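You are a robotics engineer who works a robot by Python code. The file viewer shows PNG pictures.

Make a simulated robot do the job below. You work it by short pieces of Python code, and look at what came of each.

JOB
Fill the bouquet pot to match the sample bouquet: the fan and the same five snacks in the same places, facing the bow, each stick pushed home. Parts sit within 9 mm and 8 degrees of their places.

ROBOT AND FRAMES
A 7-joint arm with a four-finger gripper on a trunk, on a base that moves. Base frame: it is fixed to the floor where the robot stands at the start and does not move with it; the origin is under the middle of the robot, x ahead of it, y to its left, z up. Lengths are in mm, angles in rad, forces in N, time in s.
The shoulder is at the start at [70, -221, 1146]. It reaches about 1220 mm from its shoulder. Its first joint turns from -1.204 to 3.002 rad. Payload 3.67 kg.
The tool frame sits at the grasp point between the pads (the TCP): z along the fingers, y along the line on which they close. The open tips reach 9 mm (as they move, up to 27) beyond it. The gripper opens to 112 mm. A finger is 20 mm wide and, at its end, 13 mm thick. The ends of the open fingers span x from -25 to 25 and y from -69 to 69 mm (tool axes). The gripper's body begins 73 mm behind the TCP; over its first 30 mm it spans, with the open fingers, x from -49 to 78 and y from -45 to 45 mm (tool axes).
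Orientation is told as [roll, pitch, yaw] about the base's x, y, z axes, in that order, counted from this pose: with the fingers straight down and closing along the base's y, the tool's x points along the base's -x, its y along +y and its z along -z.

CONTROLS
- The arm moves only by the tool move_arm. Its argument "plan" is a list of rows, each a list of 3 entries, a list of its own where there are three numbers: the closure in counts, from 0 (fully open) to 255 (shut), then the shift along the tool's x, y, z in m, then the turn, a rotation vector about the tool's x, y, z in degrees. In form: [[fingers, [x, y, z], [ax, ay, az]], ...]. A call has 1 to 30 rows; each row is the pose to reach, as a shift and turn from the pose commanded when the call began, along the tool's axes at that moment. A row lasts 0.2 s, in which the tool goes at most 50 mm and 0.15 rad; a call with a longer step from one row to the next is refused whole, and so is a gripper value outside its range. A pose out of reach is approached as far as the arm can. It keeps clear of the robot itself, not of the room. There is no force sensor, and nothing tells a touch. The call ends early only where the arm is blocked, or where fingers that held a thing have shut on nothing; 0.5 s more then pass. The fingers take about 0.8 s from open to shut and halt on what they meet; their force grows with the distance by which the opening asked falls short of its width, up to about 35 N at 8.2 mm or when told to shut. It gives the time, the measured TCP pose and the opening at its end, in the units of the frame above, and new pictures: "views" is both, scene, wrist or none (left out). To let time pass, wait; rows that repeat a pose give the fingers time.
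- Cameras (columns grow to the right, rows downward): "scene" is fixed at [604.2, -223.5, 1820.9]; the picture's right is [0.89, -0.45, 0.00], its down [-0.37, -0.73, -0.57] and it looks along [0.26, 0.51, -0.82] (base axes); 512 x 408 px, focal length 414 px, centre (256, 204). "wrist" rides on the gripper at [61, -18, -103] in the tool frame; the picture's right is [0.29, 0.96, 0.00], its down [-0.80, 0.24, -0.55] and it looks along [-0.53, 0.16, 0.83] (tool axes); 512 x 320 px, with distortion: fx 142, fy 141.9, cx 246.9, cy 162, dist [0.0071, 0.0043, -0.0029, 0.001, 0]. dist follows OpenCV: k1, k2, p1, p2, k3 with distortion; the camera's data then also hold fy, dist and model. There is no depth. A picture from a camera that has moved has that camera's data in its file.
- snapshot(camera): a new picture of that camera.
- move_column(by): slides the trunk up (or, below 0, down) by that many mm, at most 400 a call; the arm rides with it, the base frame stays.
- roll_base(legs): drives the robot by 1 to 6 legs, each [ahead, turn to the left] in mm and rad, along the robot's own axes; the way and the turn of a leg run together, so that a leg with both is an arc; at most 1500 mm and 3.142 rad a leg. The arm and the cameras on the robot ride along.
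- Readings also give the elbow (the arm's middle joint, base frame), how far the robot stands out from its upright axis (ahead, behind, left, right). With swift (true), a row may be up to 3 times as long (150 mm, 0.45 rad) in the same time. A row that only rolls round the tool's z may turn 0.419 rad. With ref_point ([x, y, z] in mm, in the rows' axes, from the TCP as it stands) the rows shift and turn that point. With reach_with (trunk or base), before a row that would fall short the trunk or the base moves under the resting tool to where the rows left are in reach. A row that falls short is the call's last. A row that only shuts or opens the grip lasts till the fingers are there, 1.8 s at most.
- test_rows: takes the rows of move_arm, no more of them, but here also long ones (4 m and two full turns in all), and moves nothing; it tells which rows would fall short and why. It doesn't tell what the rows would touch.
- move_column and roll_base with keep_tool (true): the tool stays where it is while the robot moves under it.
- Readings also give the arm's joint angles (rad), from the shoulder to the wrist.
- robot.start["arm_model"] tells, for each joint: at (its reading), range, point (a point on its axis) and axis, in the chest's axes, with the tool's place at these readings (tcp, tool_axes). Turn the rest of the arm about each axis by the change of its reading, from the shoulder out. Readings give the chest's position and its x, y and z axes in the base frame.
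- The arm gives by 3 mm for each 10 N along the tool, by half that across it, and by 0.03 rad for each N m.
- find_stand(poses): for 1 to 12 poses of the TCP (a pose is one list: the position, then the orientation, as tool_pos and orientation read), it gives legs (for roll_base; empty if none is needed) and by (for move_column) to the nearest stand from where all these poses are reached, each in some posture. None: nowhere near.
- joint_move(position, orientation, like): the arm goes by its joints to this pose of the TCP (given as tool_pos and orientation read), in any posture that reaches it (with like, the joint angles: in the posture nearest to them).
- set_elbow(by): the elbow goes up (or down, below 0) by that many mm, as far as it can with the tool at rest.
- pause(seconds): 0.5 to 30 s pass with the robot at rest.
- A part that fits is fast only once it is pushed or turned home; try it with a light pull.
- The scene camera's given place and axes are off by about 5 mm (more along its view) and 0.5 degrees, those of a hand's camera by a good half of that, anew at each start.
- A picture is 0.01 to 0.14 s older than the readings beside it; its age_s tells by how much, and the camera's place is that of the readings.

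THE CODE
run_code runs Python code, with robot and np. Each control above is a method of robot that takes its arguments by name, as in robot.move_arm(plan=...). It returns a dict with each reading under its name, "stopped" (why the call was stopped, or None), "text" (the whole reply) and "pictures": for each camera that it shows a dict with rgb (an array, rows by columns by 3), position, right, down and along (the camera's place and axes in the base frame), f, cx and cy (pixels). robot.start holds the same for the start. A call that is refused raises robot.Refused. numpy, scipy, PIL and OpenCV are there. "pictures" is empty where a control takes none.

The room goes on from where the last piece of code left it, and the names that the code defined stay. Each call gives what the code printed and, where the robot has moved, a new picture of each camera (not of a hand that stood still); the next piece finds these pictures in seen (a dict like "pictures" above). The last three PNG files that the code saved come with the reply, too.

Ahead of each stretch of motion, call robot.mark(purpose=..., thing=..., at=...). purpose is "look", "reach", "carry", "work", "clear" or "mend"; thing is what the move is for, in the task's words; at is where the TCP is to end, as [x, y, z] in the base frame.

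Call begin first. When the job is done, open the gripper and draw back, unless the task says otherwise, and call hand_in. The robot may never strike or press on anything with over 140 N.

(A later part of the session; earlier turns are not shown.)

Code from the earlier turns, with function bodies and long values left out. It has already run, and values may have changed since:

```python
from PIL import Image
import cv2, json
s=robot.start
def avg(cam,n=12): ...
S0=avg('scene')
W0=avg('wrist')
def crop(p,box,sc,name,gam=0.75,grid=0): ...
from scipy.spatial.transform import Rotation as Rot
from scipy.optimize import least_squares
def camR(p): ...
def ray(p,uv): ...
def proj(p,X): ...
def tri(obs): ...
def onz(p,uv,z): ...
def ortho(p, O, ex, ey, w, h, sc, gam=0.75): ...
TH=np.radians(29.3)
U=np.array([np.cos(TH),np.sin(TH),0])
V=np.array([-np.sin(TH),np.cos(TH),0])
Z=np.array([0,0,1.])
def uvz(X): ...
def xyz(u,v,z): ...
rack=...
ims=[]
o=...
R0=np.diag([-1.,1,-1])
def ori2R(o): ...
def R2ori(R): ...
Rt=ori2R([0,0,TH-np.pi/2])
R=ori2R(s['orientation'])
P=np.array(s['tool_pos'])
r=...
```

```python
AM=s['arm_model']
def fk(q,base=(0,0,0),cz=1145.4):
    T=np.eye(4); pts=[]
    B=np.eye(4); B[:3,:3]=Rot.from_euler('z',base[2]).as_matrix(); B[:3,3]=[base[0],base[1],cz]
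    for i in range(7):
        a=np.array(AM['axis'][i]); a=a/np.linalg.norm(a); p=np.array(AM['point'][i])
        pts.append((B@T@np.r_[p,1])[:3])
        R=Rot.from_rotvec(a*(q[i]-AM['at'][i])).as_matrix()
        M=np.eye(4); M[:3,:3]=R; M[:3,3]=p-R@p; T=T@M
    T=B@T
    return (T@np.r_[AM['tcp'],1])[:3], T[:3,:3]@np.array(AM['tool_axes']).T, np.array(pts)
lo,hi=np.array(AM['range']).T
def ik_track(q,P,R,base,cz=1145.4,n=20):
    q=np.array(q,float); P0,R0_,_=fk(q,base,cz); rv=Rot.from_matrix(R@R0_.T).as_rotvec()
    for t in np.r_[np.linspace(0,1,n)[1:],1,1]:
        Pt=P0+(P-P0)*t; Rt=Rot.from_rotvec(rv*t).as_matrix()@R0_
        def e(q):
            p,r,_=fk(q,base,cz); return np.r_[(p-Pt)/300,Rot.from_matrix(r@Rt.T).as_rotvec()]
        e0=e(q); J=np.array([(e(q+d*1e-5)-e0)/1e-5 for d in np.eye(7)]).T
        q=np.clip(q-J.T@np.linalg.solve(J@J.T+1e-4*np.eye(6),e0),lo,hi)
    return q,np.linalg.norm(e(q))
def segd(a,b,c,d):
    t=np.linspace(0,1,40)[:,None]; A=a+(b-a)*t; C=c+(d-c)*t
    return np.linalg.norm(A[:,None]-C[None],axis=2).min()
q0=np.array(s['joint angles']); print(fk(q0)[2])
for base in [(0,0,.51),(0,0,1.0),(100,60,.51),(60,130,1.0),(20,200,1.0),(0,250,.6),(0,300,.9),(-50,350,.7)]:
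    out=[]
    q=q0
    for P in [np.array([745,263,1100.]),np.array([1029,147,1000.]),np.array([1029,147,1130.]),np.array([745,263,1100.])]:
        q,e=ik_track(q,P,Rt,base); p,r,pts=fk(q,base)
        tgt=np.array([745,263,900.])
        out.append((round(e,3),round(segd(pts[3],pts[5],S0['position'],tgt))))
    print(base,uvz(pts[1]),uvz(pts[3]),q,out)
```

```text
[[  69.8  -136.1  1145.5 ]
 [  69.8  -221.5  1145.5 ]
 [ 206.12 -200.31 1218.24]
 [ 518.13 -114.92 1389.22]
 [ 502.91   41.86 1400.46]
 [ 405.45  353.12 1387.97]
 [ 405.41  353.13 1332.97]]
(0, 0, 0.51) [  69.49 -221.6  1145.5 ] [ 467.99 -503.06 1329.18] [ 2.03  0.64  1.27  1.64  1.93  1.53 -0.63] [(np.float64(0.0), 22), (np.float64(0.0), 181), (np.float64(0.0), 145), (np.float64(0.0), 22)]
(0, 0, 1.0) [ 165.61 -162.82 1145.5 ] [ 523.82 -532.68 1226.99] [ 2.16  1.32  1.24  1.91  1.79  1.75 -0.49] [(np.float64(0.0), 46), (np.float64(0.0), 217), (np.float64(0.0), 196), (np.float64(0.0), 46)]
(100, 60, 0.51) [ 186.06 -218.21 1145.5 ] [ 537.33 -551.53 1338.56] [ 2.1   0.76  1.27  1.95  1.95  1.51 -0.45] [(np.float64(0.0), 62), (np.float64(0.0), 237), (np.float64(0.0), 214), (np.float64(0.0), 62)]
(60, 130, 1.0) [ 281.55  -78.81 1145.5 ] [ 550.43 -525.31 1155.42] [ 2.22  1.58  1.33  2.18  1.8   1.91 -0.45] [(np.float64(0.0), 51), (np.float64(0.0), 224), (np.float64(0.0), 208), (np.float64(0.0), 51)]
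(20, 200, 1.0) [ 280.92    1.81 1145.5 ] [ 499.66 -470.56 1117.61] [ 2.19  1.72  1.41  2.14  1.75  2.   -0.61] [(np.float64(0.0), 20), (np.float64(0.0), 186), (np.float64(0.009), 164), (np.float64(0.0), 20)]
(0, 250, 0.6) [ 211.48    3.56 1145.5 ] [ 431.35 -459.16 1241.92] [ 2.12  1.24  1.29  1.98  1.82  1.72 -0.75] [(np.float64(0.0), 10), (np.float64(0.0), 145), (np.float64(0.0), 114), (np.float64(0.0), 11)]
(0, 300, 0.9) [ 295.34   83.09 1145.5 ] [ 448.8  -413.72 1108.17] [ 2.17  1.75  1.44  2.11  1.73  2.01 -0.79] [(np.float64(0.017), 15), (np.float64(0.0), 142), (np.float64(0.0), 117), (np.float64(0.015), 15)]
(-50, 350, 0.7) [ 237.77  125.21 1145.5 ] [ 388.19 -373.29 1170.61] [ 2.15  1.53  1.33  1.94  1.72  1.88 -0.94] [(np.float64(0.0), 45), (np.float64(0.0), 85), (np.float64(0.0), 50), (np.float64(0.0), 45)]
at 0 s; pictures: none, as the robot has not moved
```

```python
def ik_elbow(q,P,R,base,ez,cz=1145.4):
    def e(q):
        p,r,pts=fk(q,base,cz); return np.r_[(p-P)/100,3*Rot.from_matrix(r@R.T).as_rotvec(),(pts[3][2]-ez)/3000]
    r=least_squares(e,np.clip(q,lo+.051,hi-.051),bounds=(lo+.05,hi-.05)); return r.x,np.linalg.norm(r.fun[:6])
tgt=np.array([745,263,900.])
for base in [(0,0,.51),(0,0,.8),(80,40,.8),(60,130,.8),(20,150,.5)]:
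  for cz in (1145,1300):
    P=np.array([745,263,1080.]); q,e=ik_track(q0,P,Rt,base,cz)
    for ez in (cz+200,cz+300,cz+350,cz+400):
        q,e=ik_elbow(q,P,Rt,base,ez,cz); pts=fk(q,base,cz)[2]
        print(base,cz,uvz(pts[3]),q,round(e,3),round(segd(pts[3],pts[5],S0['position'],tgt)))
```

```text
(0, 0, 0.51) 1145 [ 464.2 -497.3 1345. ] [ 2.07  0.62  1.17  1.66  1.97  1.45 -0.64] 0.0 18
(0, 0, 0.51) 1145 [ 435.25 -440.78 1445.  ] [ 2.31  0.48  0.79  1.66  2.22  1.22 -0.78] 0.0 17
(0, 0, 0.51) 1145 [ 417.88 -388.79 1495.  ] [ 2.42  0.37  0.6   1.66  2.41  1.1  -0.9 ] 0.0 47
(0, 0, 0.51) 1145 [ 395.54 -295.97 1545.  ] [ 2.52  0.17  0.34  1.66  2.74  0.97 -1.14] 0.0 111
(0, 0, 0.51) 1300 [ 486.4  -462.41 1500.  ] [ 2.07  0.53  0.86  1.7   1.98  1.11 -0.65] 0.0 20
(0, 0, 0.51) 1300 [ 473.48 -358.03 1600.  ] [ 2.27  0.3   0.49  1.7   2.37  0.85 -0.87] 0.0 56
(0, 0, 0.51) 1300 [ 460.02 -248.28 1644.39] [ 2.36  0.07  0.23  1.7   2.81  0.71 -1.19] 0.0 157
(0, 0, 0.51) 1300 [ 459.98 -248.26 1644.44] [ 2.36  0.07  0.23  1.7   2.81  0.71 -1.19] 0.001 157
(0, 0, 0.8) 1145 [ 486.77 -515.72 1345.  ] [ 2.32  0.97  0.9   1.83  1.95  1.45 -0.58] 0.0 33
(0, 0, 0.8) 1145 [ 458.15 -464.71 1445.  ] [ 2.56  0.78  0.51  1.83  2.16  1.23 -0.71] 0.0 12
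(0, 0, 0.8) 1145 [ 442.16 -420.2  1495.  ] [ 2.63  0.66  0.34  1.83  2.3   1.11 -0.81] 0.0 22
(0, 0, 0.8) 1145 [ 424.05 -351.69 1545.  ] [ 2.69  0.48  0.16  1.83  2.52  0.98 -0.97] 0.0 72
(0, 0, 0.8) 1300 [ 512.91 -484.27 1500.  ] [ 2.27  0.88  0.63  1.88  1.9   1.12 -0.57] 0.0 42
(0, 0, 0.8) 1300 [ 504.87 -395.6  1600.  ] [ 2.44  0.64  0.29  1.88  2.18  0.86 -0.73] 0.0 13
(0, 0, 0.8) 1300 [ 497.39 -312.15 1650.  ] [ 2.48  0.44  0.1   1.88  2.48  0.7  -0.94] 0.0 105
(0, 0, 0.8) 1300 [ 490.2  -231.53 1674.88] [ 2.49  0.27 -0.04  1.88  2.81  0.61 -1.21] 0.0 177
(80, 40, 0.8) 1145 [ 543.19 -552.96 1345.  ] [ 2.42  1.04  0.87  2.05  1.95  1.45 -0.44] 0.0 64
(80, 40, 0.8) 1145 [ 510.31 -508.39 1445.  ] [ 2.67  0.86  0.5   2.05  2.11  1.23 -0.55] 0.0 45
(80, 40, 0.8) 1145 [ 492.15 -470.39 1495.  ] [ 2.75  0.74  0.35  2.05  2.22  1.11 -0.64] 0.0 25
(80, 40, 0.8) 1145 [ 472.14 -415.63 1545.  ] [ 2.8   0.59  0.21  2.05  2.37  0.98 -0.77] 0.0 13
(80, 40, 0.8) 1300 [ 573.43 -522.92 1500.  ] [ 2.35  0.96  0.6   2.1   1.81  1.13 -0.41] 0.0 85
(80, 40, 0.8) 1300 [ 564.78 -446.66 1600.  ] [ 2.52  0.73  0.31  2.1   2.01  0.87 -0.51] 0.0 72
(80, 40, 0.8) 1300 [ 557.69 -383.34 1650.  ] [ 2.56  0.57  0.17  2.1   2.18  0.72 -0.64] 0.0 75
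(80, 40, 0.8) 1300 [ 545.26 -271.5  1700.  ] [ 2.59  0.32 -0.01  2.1   2.59  0.53 -0.97] 0.0 170
(60, 130, 0.8) 1145 [ 493.94 -521.11 1345.  ] [ 2.73  1.15  0.54  2.12  1.95  1.45 -0.56] 0.0 37
(60, 130, 0.8) 1145 [ 466.99 -473.08 1445.  ] [ 2.91  0.93  0.24  2.12  2.1   1.23 -0.68] 0.0 16
(60, 130, 0.8) 1145 [ 464.24 -465.03 1456.47] [ 2.92  0.9   0.21  2.12  2.12  1.2  -0.69] 0.002 10
(60, 130, 0.8) 1145 [ 464.23 -464.05 1457.59] [ 2.92  0.9   0.21  2.11  2.12  1.2  -0.69] 0.004 10
(60, 130, 0.8) 1300 [ 530.38 -496.89 1500.  ] [ 2.59  1.08  0.33  2.17  1.79  1.13 -0.52] 0.0 55
(60, 130, 0.8) 1300 [ 533.82 -422.98 1600.  ] [ 2.69  0.84  0.1   2.17  1.96  0.87 -0.61] 0.0 35
(60, 130, 0.8) 1300 [ 536.71 -362.94 1650.  ] [ 2.7   0.68 -0.    2.17  2.11  0.72 -0.72] 0.0 71
(60, 130, 0.8) 1300 [ 541.5  -264.86 1700.  ] [ 2.68  0.46 -0.13  2.17  2.43  0.54 -0.98] 0.0 174
(20, 150, 0.5) 1145 [ 449.81 -484.29 1345.  ] [ 2.22  0.88  1.05  1.9   1.95  1.45 -0.68] 0.0 9
(20, 150, 0.5) 1145 [ 427.47 -431.82 1445.  ] [ 2.47  0.72  0.68  1.9   2.14  1.23 -0.8 ] 0.0 22
(20, 150, 0.5) 1145 [ 417.27 -387.92 1495.  ] [ 2.57  0.61  0.51  1.9   2.27  1.11 -0.9 ] 0.0 48
(20, 150, 0.5) 1145 [ 408.2  -323.29 1545.  ] [ 2.65  0.46  0.34  1.9   2.46  0.98 -1.05] 0.0 93
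(20, 150, 0.5) 1300 [ 481.49 -457.96 1500.  ] [ 2.19  0.79  0.76  1.95  1.87  1.12 -0.66] 0.0 16
(20, 150, 0.5) 1300 [ 485.86 -374.04 1600.  ] [ 2.38  0.57  0.44  1.95  2.12  0.86 -0.8 ] 0.0 36
(20, 150, 0.5) 1300 [ 489.82 -299.51 1650.  ] [ 2.45  0.4   0.26  1.95  2.36  0.71 -0.98] 0.0 117
(20, 150, 0.5) 1300 [ 495.82 -188.14 1687.61] [ 2.49  0.17  0.07  1.95  2.81  0.57 -1.34] 0.0 192
at 0 s; pictures: none, as the robot has not moved
```

```python
bs=dict(A=(226.5,243),B=(213,245),C=(221,250.3),D=(229,254.7),E=(209,255.5),F=(219.5,262))
ms=dict(A=(227.3,235),B=(209,237),C=(220.3,243.7),D=(232.3,250.7),E=(203.3,250),F=(219.5,259.7))
c=onz(S0,(219.3,253.5),878); print(uvz(c), np.linalg.norm(onz(S0,(242.6,252),878)-c))
# sample stick lines (low point, high point)
sl=dict(A=((199.3,71),(198.7,43)),B=((183,71),(161,18.5)),C=((192.5,68),(185,24)),D=((202.8,80),(210.3,41.5)),E=((184.5,88),(164,57)),F=((193.7,92),(189,68.5)))
D0={};B0={}
for k in bs:
    b=onz(S0,bs[k],878); o,d=ray(S0,ms[k])
    n1=np.cross(ray(S0,bs[k])[1],d); n2=np.cross(ray(S0,sl[k][0])[1],ray(S0,sl[k][1])[1])
    n1/=np.linalg.norm(n1); n2/=np.linalg.norm(n2)
    res=[]
    for L in (26,30,34):
        w=o-b; B=w@d; disc=B*B-(w@w-L*L); t=-B-np.sqrt(max(disc,0)); m=o+t*d; dd=(m-b)/L
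        res.append((np.degrees(np.arcsin(uvz(dd)[:2])).round(1),round(np.degrees(dd@n2),1)))
        if L==30: D0[k]=dd; B0[k]=b
    print(k,uvz(b-c)[:2],res)
print(uvz(onz(S0,(198.5,270),850)),uvz(onz(S0,(215.5,281),850)))
```

```text
[ 782.86 -134.37  878.  ] 59.781552205165646
A [35.14  2.73] [(array([22.9,  6.8]), np.float64(3.8)), (array([15.,  2.]), np.float64(2.6)), (array([ 9.7, -1.3]), np.float64(1.8))]
B [10.9  28.42] [(array([ 9.9, 32.4]), np.float64(-1.0)), (array([ 3.6, 22. ]), np.float64(0.4)), (array([-0.3, 15.4]), np.float64(1.3))]
C [9.88 1.88] [(array([9. , 6.7]), np.float64(2.6)), (array([4.3, 2.5]), np.float64(2.3)), (array([ 1. , -0.6]), np.float64(2.0))]
D [ 10.97 -22.71] [(array([  9.1, -19.8]), np.float64(7.1)), (array([  4.7, -19.9]), np.float64(4.9)), (array([  1.4, -19.9]), np.float64(3.2))]
E [-19.2   18.48] [(array([-8.5, 28.5]), np.float64(-3.3)), (array([-11.,  20.]), np.float64(-0.9)), (array([-12.6,  14.3]), np.float64(0.8))]
F [-19.17 -14.84] [(array([ -9.2, -11.8]), np.float64(3.5)), (array([-10.6, -12.8]), np.float64(3.2)), (array([-11.6, -13.6]), np.float64(2.9))]
[ 725.66 -107.72  850.  ] [ 725.43 -162.46  850.  ]
at 0 s; pictures: none, as the robot has not moved
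```

```python
def frame_for(d,n=U):
    z=-np.array(d)/np.linalg.norm(d); y=n-(n@z)*z; y/=np.linalg.norm(y); return np.stack([np.cross(y,z),y,z],1)
def dirv(a,b): # a: lean to +u, b: lean to +v (deg)
    a,b=np.radians([a,b]); return np.sin(a)*U+np.sin(b)*V+np.sqrt(1-np.sin(a)**2-np.sin(b)**2)*Z
D0=dict(A=dirv(12,0),B=dirv(3,20),C=dirv(3,0),D=dirv(3,-20),E=dirv(-12,14),F=dirv(-12,-14))
for bu,bv,th in [(0,0,0),(150,0,0),(220,0,0),(220,30,.3),(270,0,0),(220,0,.5),(150,0,.5)]:
  b=xyz(bu,bv,0); base=(b[0],b[1],TH+th)
  for cz in (1145,1300):
    out=[]
    q=q0
    for k in 'ABCDEF':
        P=B0[k]+D0[k]*(200 if k<'E' else 130)
        q,e=ik_track(q,P,frame_for(D0[k]),base,cz,10); p,r,pts=fk(q,base,cz); t=B0[k]+D0[k]*30
        out.append((k,round(float(np.min(np.r_[q-lo,hi-q])),2),round(min(segd(pts[3],pts[5],S0['position'],t),segd(pts[3],pts[1],S0['position'],t))),round(segd(p-r[:,2]*75,pts[5],S0['position'],t))))
    print(bu,bv,th,cz,uvz(pts[3]).round(),out)
```

```text
0 0 0 1145 [ 396. -611. 1262.] [('A', 0.33, 35, 159), ('B', 0.31, 33, 184), ('C', 0.48, 28, 130), ('D', 0.61, 105, 101), ('E', 0.57, 34, 104), ('F', 0.57, 18, 29)]
0 0 0 1300 [ 421. -602. 1366.] [('A', 0.51, 41, 159), ('B', 0.48, 11, 184), ('C', 0.66, 40, 130), ('D', 0.8, 106, 101), ('E', 0.65, 9, 104), ('F', 0.58, 20, 29)]
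150 0 0 1145 [ 475. -662. 1257.] [('A', 0.41, 111, 159), ('B', 0.35, 75, 184), ('C', 0.51, 84, 130), ('D', 0.54, 129, 101), ('E', 0.29, 35, 104), ('F', 0.21, 27, 29)]
150 0 0 1300 [ 508. -651. 1368.] [('A', 0.6, 124, 159), ('B', 0.52, 24, 184), ('C', 0.51, 105, 130), ('D', 0.51, 133, 101), ('E', 0.3, 74, 104), ('F', 0.22, 33, 29)]
220 0 0 1145 [ 514. -680. 1252.] [('A', 0.44, 140, 159), ('B', 0.38, 79, 184), ('C', 0.39, 107, 130), ('D', 0.38, 136, 101), ('E', 0.15, 66, 104), ('F', 0.06, 31, 29)]
220 0 0 1300 [ 550. -668. 1365.] [('A', 0.56, 113, 159), ('B', 0.47, 14, 184), ('C', 0.34, 122, 130), ('D', 0.34, 142, 101), ('E', 0.16, 54, 104), ('F', 0.07, 37, 29)]
220 30 0.3 1145 [ 490. -663. 1119.] [('A', 0.29, 144, 159), ('B', 0.22, 84, 184), ('C', 0.24, 108, 130), ('D', 0.27, 132, 101), ('E', 0.0, 72, 107), ('F', 0.0, 54, 51)]
220 30 0.3 1300 [ 481. -665. 1267.] [('A', 0.39, 104, 159), ('B', 0.28, 9, 184), ('C', 0.18, 119, 130), ('D', 0.23, 131, 101), ('E', 0.0, 45, 104), ('F', 0.0, 48, 43)]
270 0 0 1145 [ 541. -691. 1247.] [('A', 0.46, 158, 159), ('B', 0.4, 72, 184), ('C', 0.28, 122, 130), ('D', 0.27, 141, 101), ('E', 0.05, 88, 104), ('F', 0.0, 56, 51)]
270 0 0 1300 [ 582. -679. 1362.] [('A', 0.44, 99, 159), ('B', 0.37, 9, 184), ('C', 0.23, 103, 130), ('D', 0.23, 146, 101), ('E', 0.06, 35, 104), ('F', 0.0, 56, 43)]
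220 0 0.5 1145 [ 518. -654. 1039.] [('A', 0.19, 155, 159), ('B', 0.13, 85, 184), ('C', 0.16, 118, 130), ('D', 0.2, 135, 101), ('E', 0.0, 103, 121), ('F', 0.0, 85, 80)]
220 0 0.5 1300 [ 471. -667. 1207.] [('A', 0.31, 105, 159), ('B', 0.21, 10, 184), ('C', 0.1, 116, 130), ('D', 0.16, 131, 101), ('E', 0.0, 35, 111), ('F', 0.0, 75, 72)]
150 0 0.5 1145 [ 488. -648. 1072.] [('A', 0.2, 133, 159), ('B', 0.11, 108, 184), ('C', 0.22, 99, 130), ('D', 0.32, 129, 101), ('E', 0.04, 49, 104), ('F', 0.01, 26, 29)]
150 0 0.5 1300 [ 462. -657. 1233.] [('A', 0.44, 129, 159), ('B', 0.34, 35, 184), ('C', 0.26, 109, 130), ('D', 0.31, 127, 101), ('E', 0.05, 76, 104), ('F', 0.02, 25, 29)]
at 0 s; pictures: none, as the robot has not moved
```

```python
LOG=[]
def state(r):
    global P_,R_,LAST
    P_=np.array(r['tool_pos'],float); R_=ori2R(r['orientation']); LAST=r
    LOG.append({k:v for k,v in r.items() if k not in('pictures','text')})
    print('t',r['time_s'],'stopped',r['stopped'],'uvz',uvz(P_),'ori',r['orientation'],'open',r['opening'],'q',r['joint angles'],'elbow',uvz(r['elbow']).round(),'cz',r['chest position'][2])
PICS={'S0':S0,'W0':W0}
W0['P']=np.array(s['tool_pos']); W0['R']=ori2R(s['orientation'])
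def shot(name,cam='wrist',n=10):
    p=avg(cam,n); p['P']=P_.copy(); p['R']=R_.copy(); p['open']=LAST['opening']; PICS[name]=p; return p
robot.mark(purpose='reach',thing='fan',at=[1029,147,990])
r=robot.roll_base(legs=[[40,0.511],[140,0]]); state(r); print(r['text'])
W1=shot('W1'); S1=shot('S1','scene')
crop(W1,(0,0,512,320),3,'a.png')
```

```text
t 3.0 stopped None uvz [ 587.15  339.49 1166.6 ] ori [-0.001, 0.002, 0.503] open 112.0 q [2.061, -0.136, 1.679, 1.719, 2.056, 1.532, -1.267] elbow [ 694. -130. 1389.] cz 1146.6
time_s: 3.0
tool_pos: [345.9, 583.4, 1166.6]
orientation: [-0.001, 0.002, 0.503]
opening: 112.0
joint angles: [2.061, -0.136, 1.679, 1.719, 2.056, 1.532, -1.267]
elbow: [669.2, 225.9, 1389.1]
trunk travel left (down, up): [-594.0, 246.0]
robot x, y, heading: [161.6, 75.9, 0.505]
stands out: [611.0, 280.0, 431.0, 300.0]
chest position: [160.4, 76.8, 1146.6]
chest axes: [[0.8755, 0.4831, -0.0012], [-0.4831, 0.8755, -0.0001], [0.001, 0.0006, 1.0]]
at 3 s; pictures: scene, wrist, a.png
```

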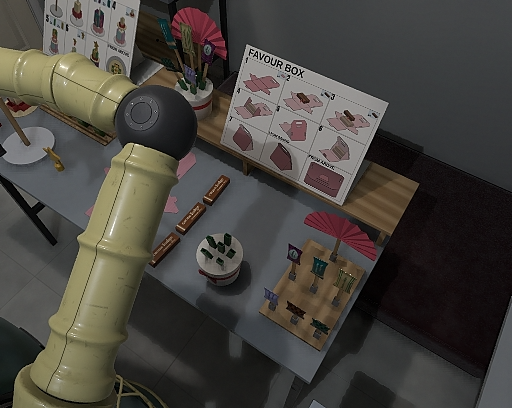

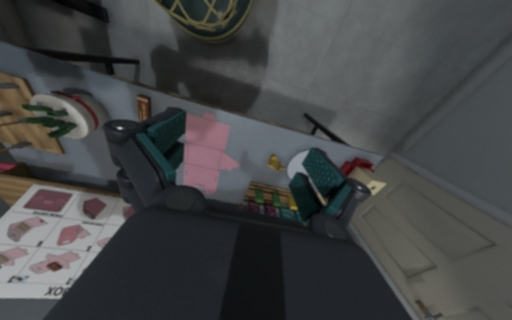

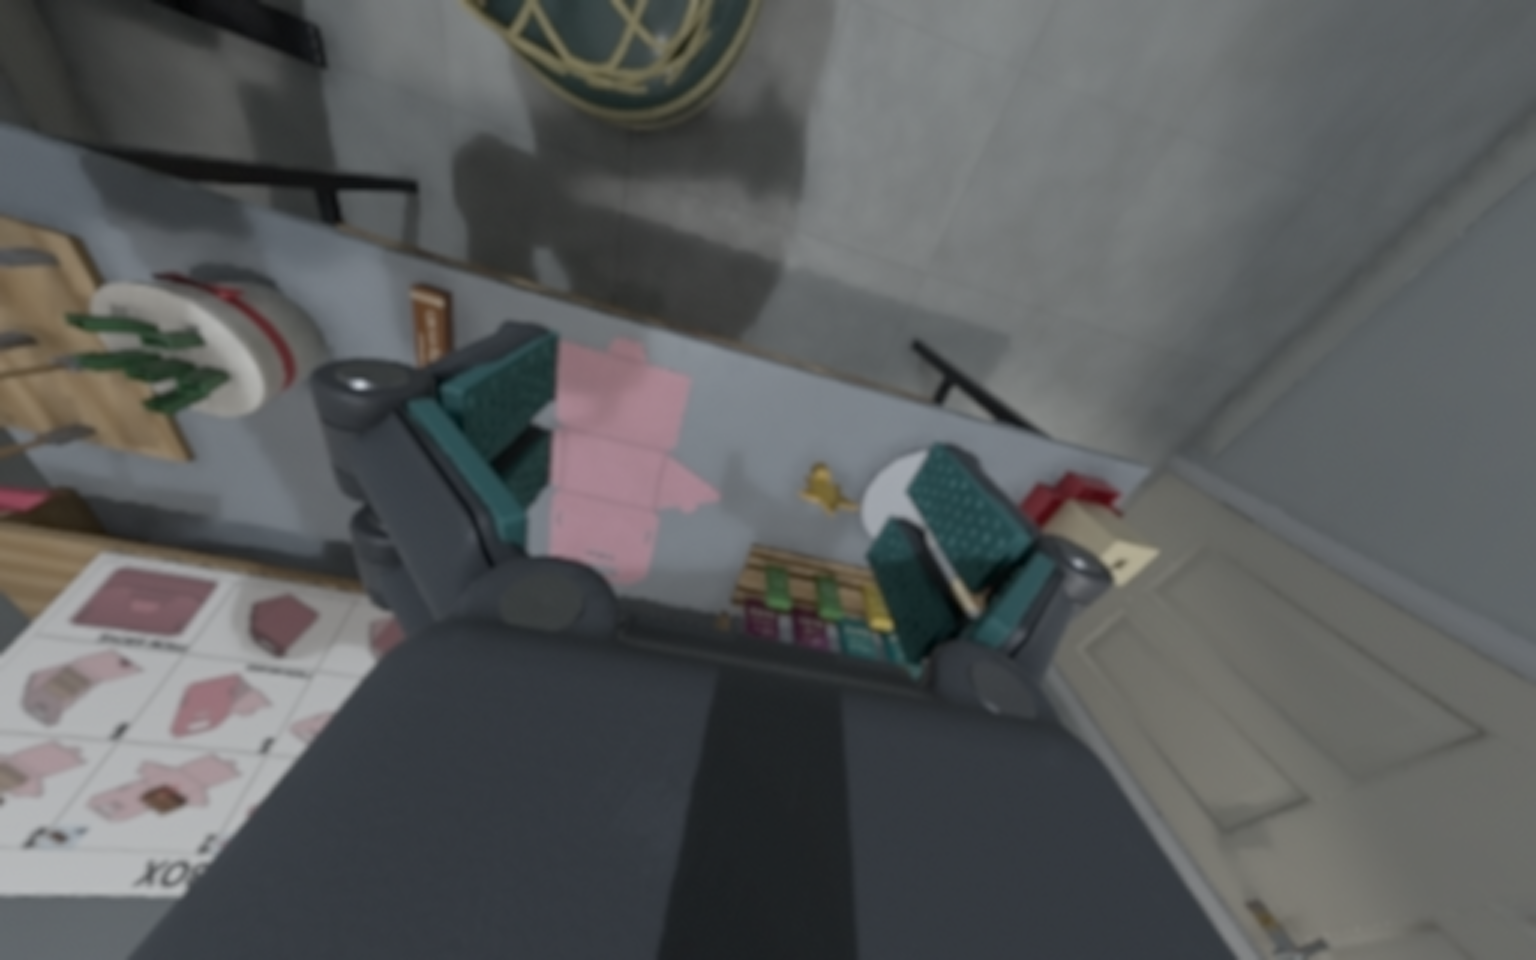

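```python
from scipy.spatial.transform import Slerp
GRIP=0
def Ryaw(a): return ori2R([0,0,TH+np.radians(a)])
def path_rows(wps,step=42,astep=0.13,blend=0,P0=None,R0=None,g0=None):
    # wps: list of (P,R,grip[,step]); polyline with rounded corners
    P0=P_ if P0 is None else P0; R0=R_ if R0 is None else R0; g0=GRIP if g0 is None else g0
    pts=[np.r_[P0,0,0,0,g0]]; T=[0]; Rp=R0
    for w in wps:
        st=w[3] if len(w)>3 else step
        pts.append(np.r_[w[0],Rot.from_matrix(R0.T@w[1]).as_rotvec(),w[2]])
        T.append(T[-1]+max(np.linalg.norm(pts[-1][:3]-pts[-2][:3])/st,Rot.from_matrix(Rp.T@w[1]).magnitude()/astep,1e-3)); Rp=w[1]
    pts=np.array(pts); T=np.array(T)
    f=lambda t: np.array([np.interp(t,T,pts[:,i]) for i in range(7)])
    n=max(1,int(np.ceil(T[-1]+2*blend-1e-6))); out=[]
    for t in np.linspace(-blend,T[-1]+blend,n+1)[1:]:
        x=np.mean([f(t+d) for d in np.linspace(-blend,blend,9)],0)
        out.append([int(round(x[6])),[float(a) for a in R0.T@(x[:3]-P0)/1000],[float(a) for a in np.degrees(x[3:6])]])
    return out
def go(wps,cmd=False,**k):
    # cmd=True: relative to the last commanded pose, else to the measured one
    global GRIP,PC,RC
    if cmd: k.update(P0=PC,R0=RC)
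    rows=path_rows(wps,**k); assert len(rows)<=30,len(rows)
    t=robot.test_rows(plan=rows)
    if 'row' in str(t.get('would fall short')): print(t['text']); raise Exception('short')
    r=robot.move_arm(plan=rows); GRIP=rows[-1][0]; PC=np.array(wps[-1][0],float); RC=wps[-1][1]; state(r)
    print(len(rows),'rows; err',uvz(P_-PC),uvz(np.degrees(Rot.from_matrix(R_@RC.T).as_rotvec())))
    return r
# hand-eye as given
tc=np.mean([p['R'].T@(p['position']-p['P']) for p in (W0,W1)],0); Rc=camR(W0)@W0['R']; print(tc,Rc,camR(W1)@W1['R'])
def wcam(P,R):
    p={k:W0[k] for k in('f','fy','cx','cy','dist')}; p['position']=P+R@tc; p['right'],p['down'],p['along']=Rc@R.T; return p
for P,a in [(xyz(715,20,1010),-30),(xyz(715,0,1010),-60),(xyz(730,-30,1000),-70),(xyz(783,-125,975),-90),(xyz(860,-200,1020),-90)]:
    w=wcam(P,Ryaw(a)); print(uvz(P),a,proj(w,[B0[k] for k in B0]).round().tolist(),proj(w,xyz(1120,270,1000)))
print(robot.test_rows(plan=path_rows([(xyz(730,-30,1000),Ryaw(-70),0)]))['text'])
```

```text
[  61.79  -18.59 -103.71] [[ 0.29  0.96 -0.  ]
 [-0.8   0.24 -0.55]
 [-0.53  0.16  0.83]] [[ 0.29  0.96 -0.  ]
 [-0.8   0.24 -0.56]
 [-0.53  0.16  0.83]]
[ 715.   20. 1010.] -30 [[189.0, 178.0], [196.0, 167.0], [183.0, 169.0], [173.0, 172.0], [184.0, 156.0], [169.0, 159.0]] [[401.17 285.26]]
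[ 715.    0. 1010.] -60 [[236.0, 189.0], [236.0, 177.0], [227.0, 183.0], [220.0, 188.0], [222.0, 171.0], [212.0, 179.0]] [[674.48 233.01]]
[ 730.  -30. 1000.] -70 [[251.0, 181.0], [250.0, 168.0], [241.0, 176.0], [235.0, 183.0], [234.0, 163.0], [225.0, 174.0]] [[1658.92  126.13]]
[ 783. -125.  975.] -90 [[268.0, 133.0], [258.0, 111.0], [252.0, 128.0], [247.0, 143.0], [235.0, 111.0], [230.0, 133.0]] [[-34941.89  18205.92]]
[ 860. -200. 1020.] -90 [[232.0, 55.0], [218.0, 23.0], [213.0, 49.0], [211.0, 70.0], [192.0, 23.0], [190.0, 56.0]] [[-10702.1    9470.62]]
every row is in reach
at 3 s; pictures: scene, wrist
```

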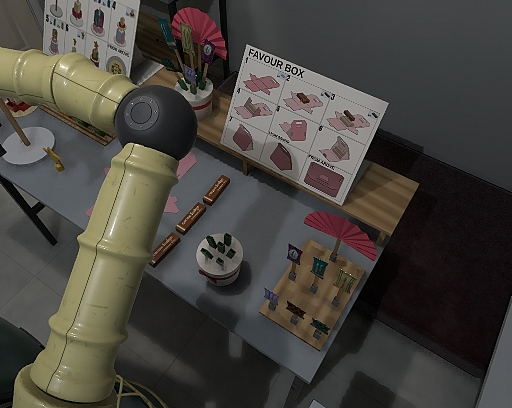

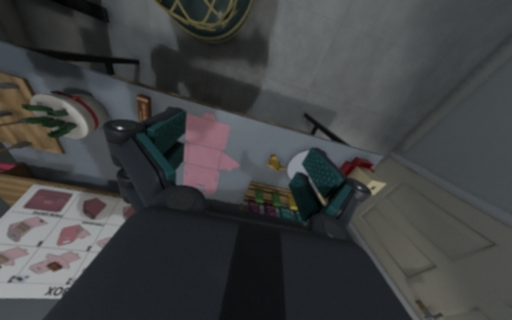

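```python
print(proj(wcam(xyz(735,-65,965),Ryaw(-60)),[B0[k]+30*D0[k] for k in B0]).round().tolist())
r=go([(xyz(735,-65,965),Ryaw(-60),0)],blend=.5)
W2=shot('W2'); S2=shot('S2','scene')
for p in (W0,W1,W2): print(p['R'].T@(p['position']-p['P']))
crop(W2,(0,0,512,320),3,'a.png'); crop(W2,(180,110,310,220),9,'b.png',grid=10)
```

```text
[[255.0, 196.0], [260.0, 174.0], [241.0, 187.0], [227.0, 197.0], [235.0, 164.0], [213.0, 182.0]]
t 6.2 stopped None uvz [733.22 -64.93 967.  ] ori [0.005, -0.002, -0.531] open 112.0 q [1.963, 0.656, 1.234, 2.206, 1.766, 1.319, -0.632] elbow [ 648. -525. 1301.] cz 1147.0
13 rows; err [-1.78  0.07  2.  ] [ 0.04 -0.31  0.28]
[  61.3   -19.3  -103.66]
[  62.27  -17.89 -103.76]
[  61.32  -18.33 -104.12]
at 6 s; pictures: scene, wrist, a.png, b.png
```

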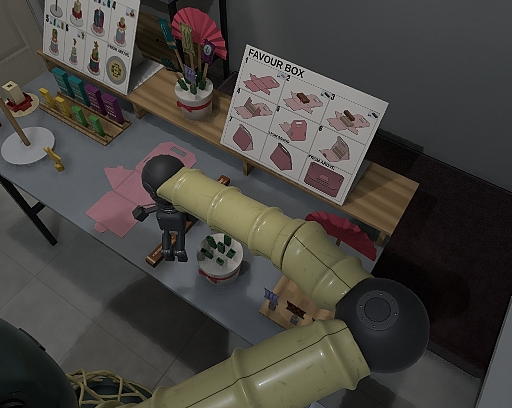

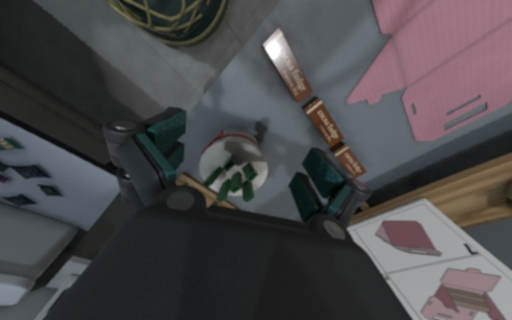

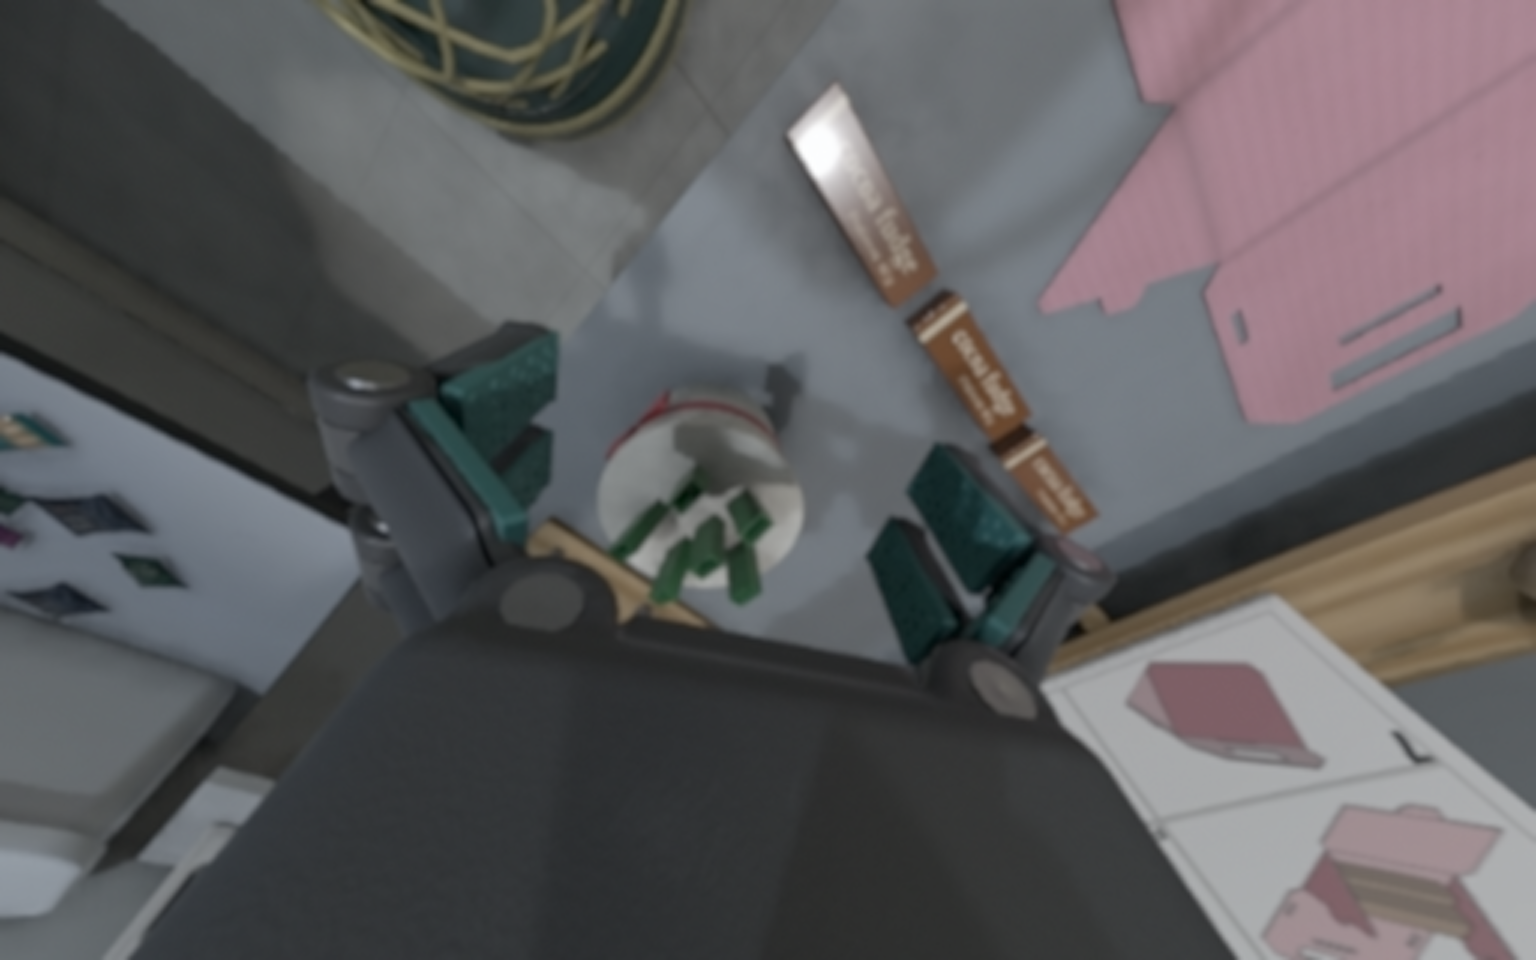

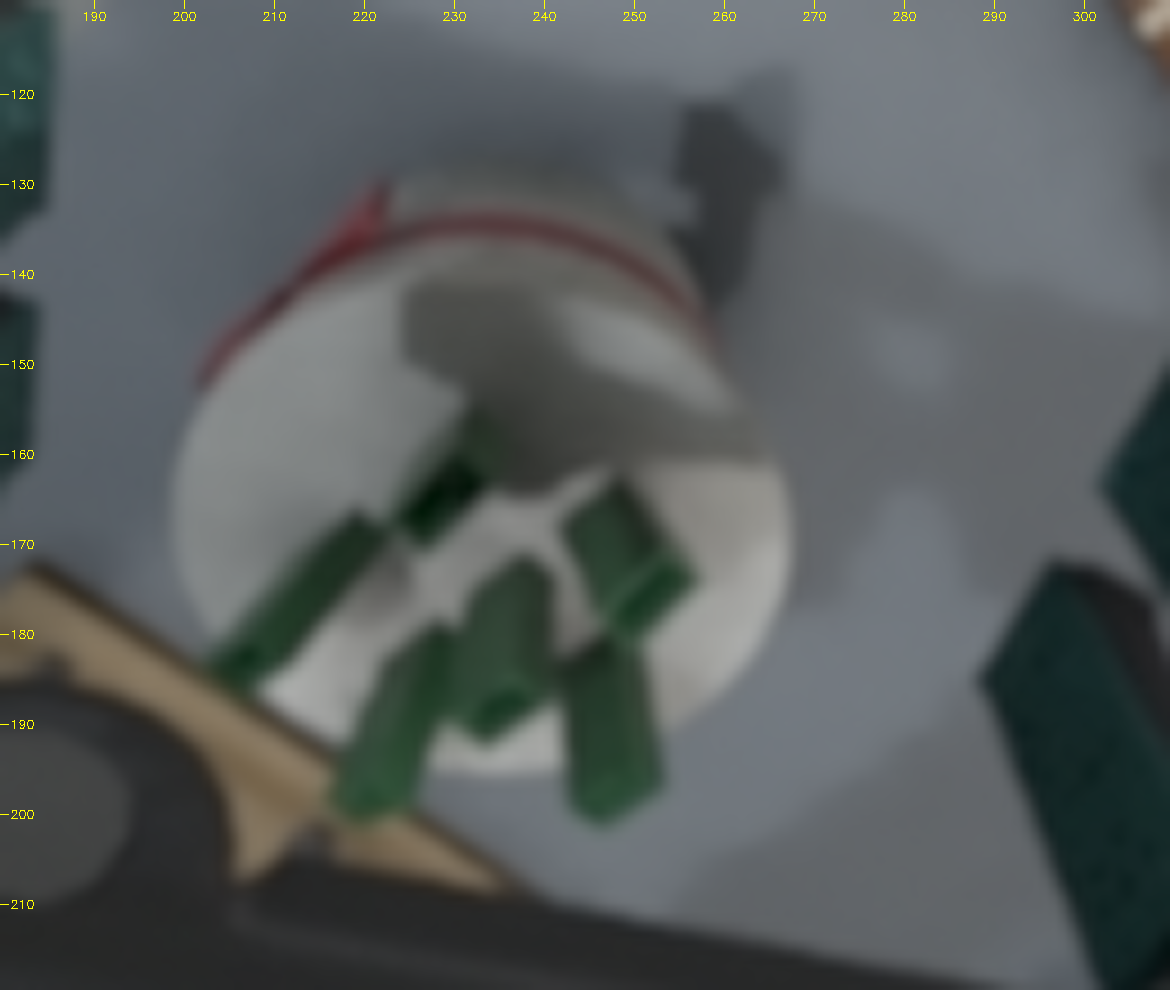

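```python
r=go([(xyz(790,-170,960),Ryaw(-90),0)],blend=.5)
W3=shot('W3'); S3=shot('S3','scene')
r=go([(xyz(875,-225,1030),Ryaw(-90),0)],blend=.5)
W4=shot('W4'); S4=shot('S4','scene')
for p in (W3,W4): print(p['R'].T@(p['position']-p['P']))
crop(W4,(0,0,512,320),3,'a.png'); crop(W3,(170,40,300,150),9,'b.png',grid=10); crop(W4,(130,0,260,90),9,'c.png',grid=10)
```

```text
t 7.7 stopped None uvz [ 788.87 -171.96  958.1 ] ori [-0.003, 0.0, -1.063] open 112.0 q [1.979, 0.834, 1.159, 2.129, 1.754, 1.344, -0.36] elbow [ 594. -596. 1280.] cz 1145.8
6 rows; err [-1.13 -1.96 -1.9 ] [ 0.    0.17 -0.21]
t 8.8 stopped None uvz [ 876.18 -226.23 1030.1 ] ori [-0.004, 0.001, -1.058] open 112.0 q [2.039, 0.843, 1.183, 1.899, 1.855, 1.45, -0.6] elbow [ 577. -598. 1301.] cz 1145.8
4 rows; err [ 1.18 -1.23  0.1 ] [0.06 0.23 0.08]
[  61.22  -18.2  -103.35]
[  61.66  -17.4  -104.27]
at 9 s; pictures: scene, wrist, a.png, b.png, c.png
```

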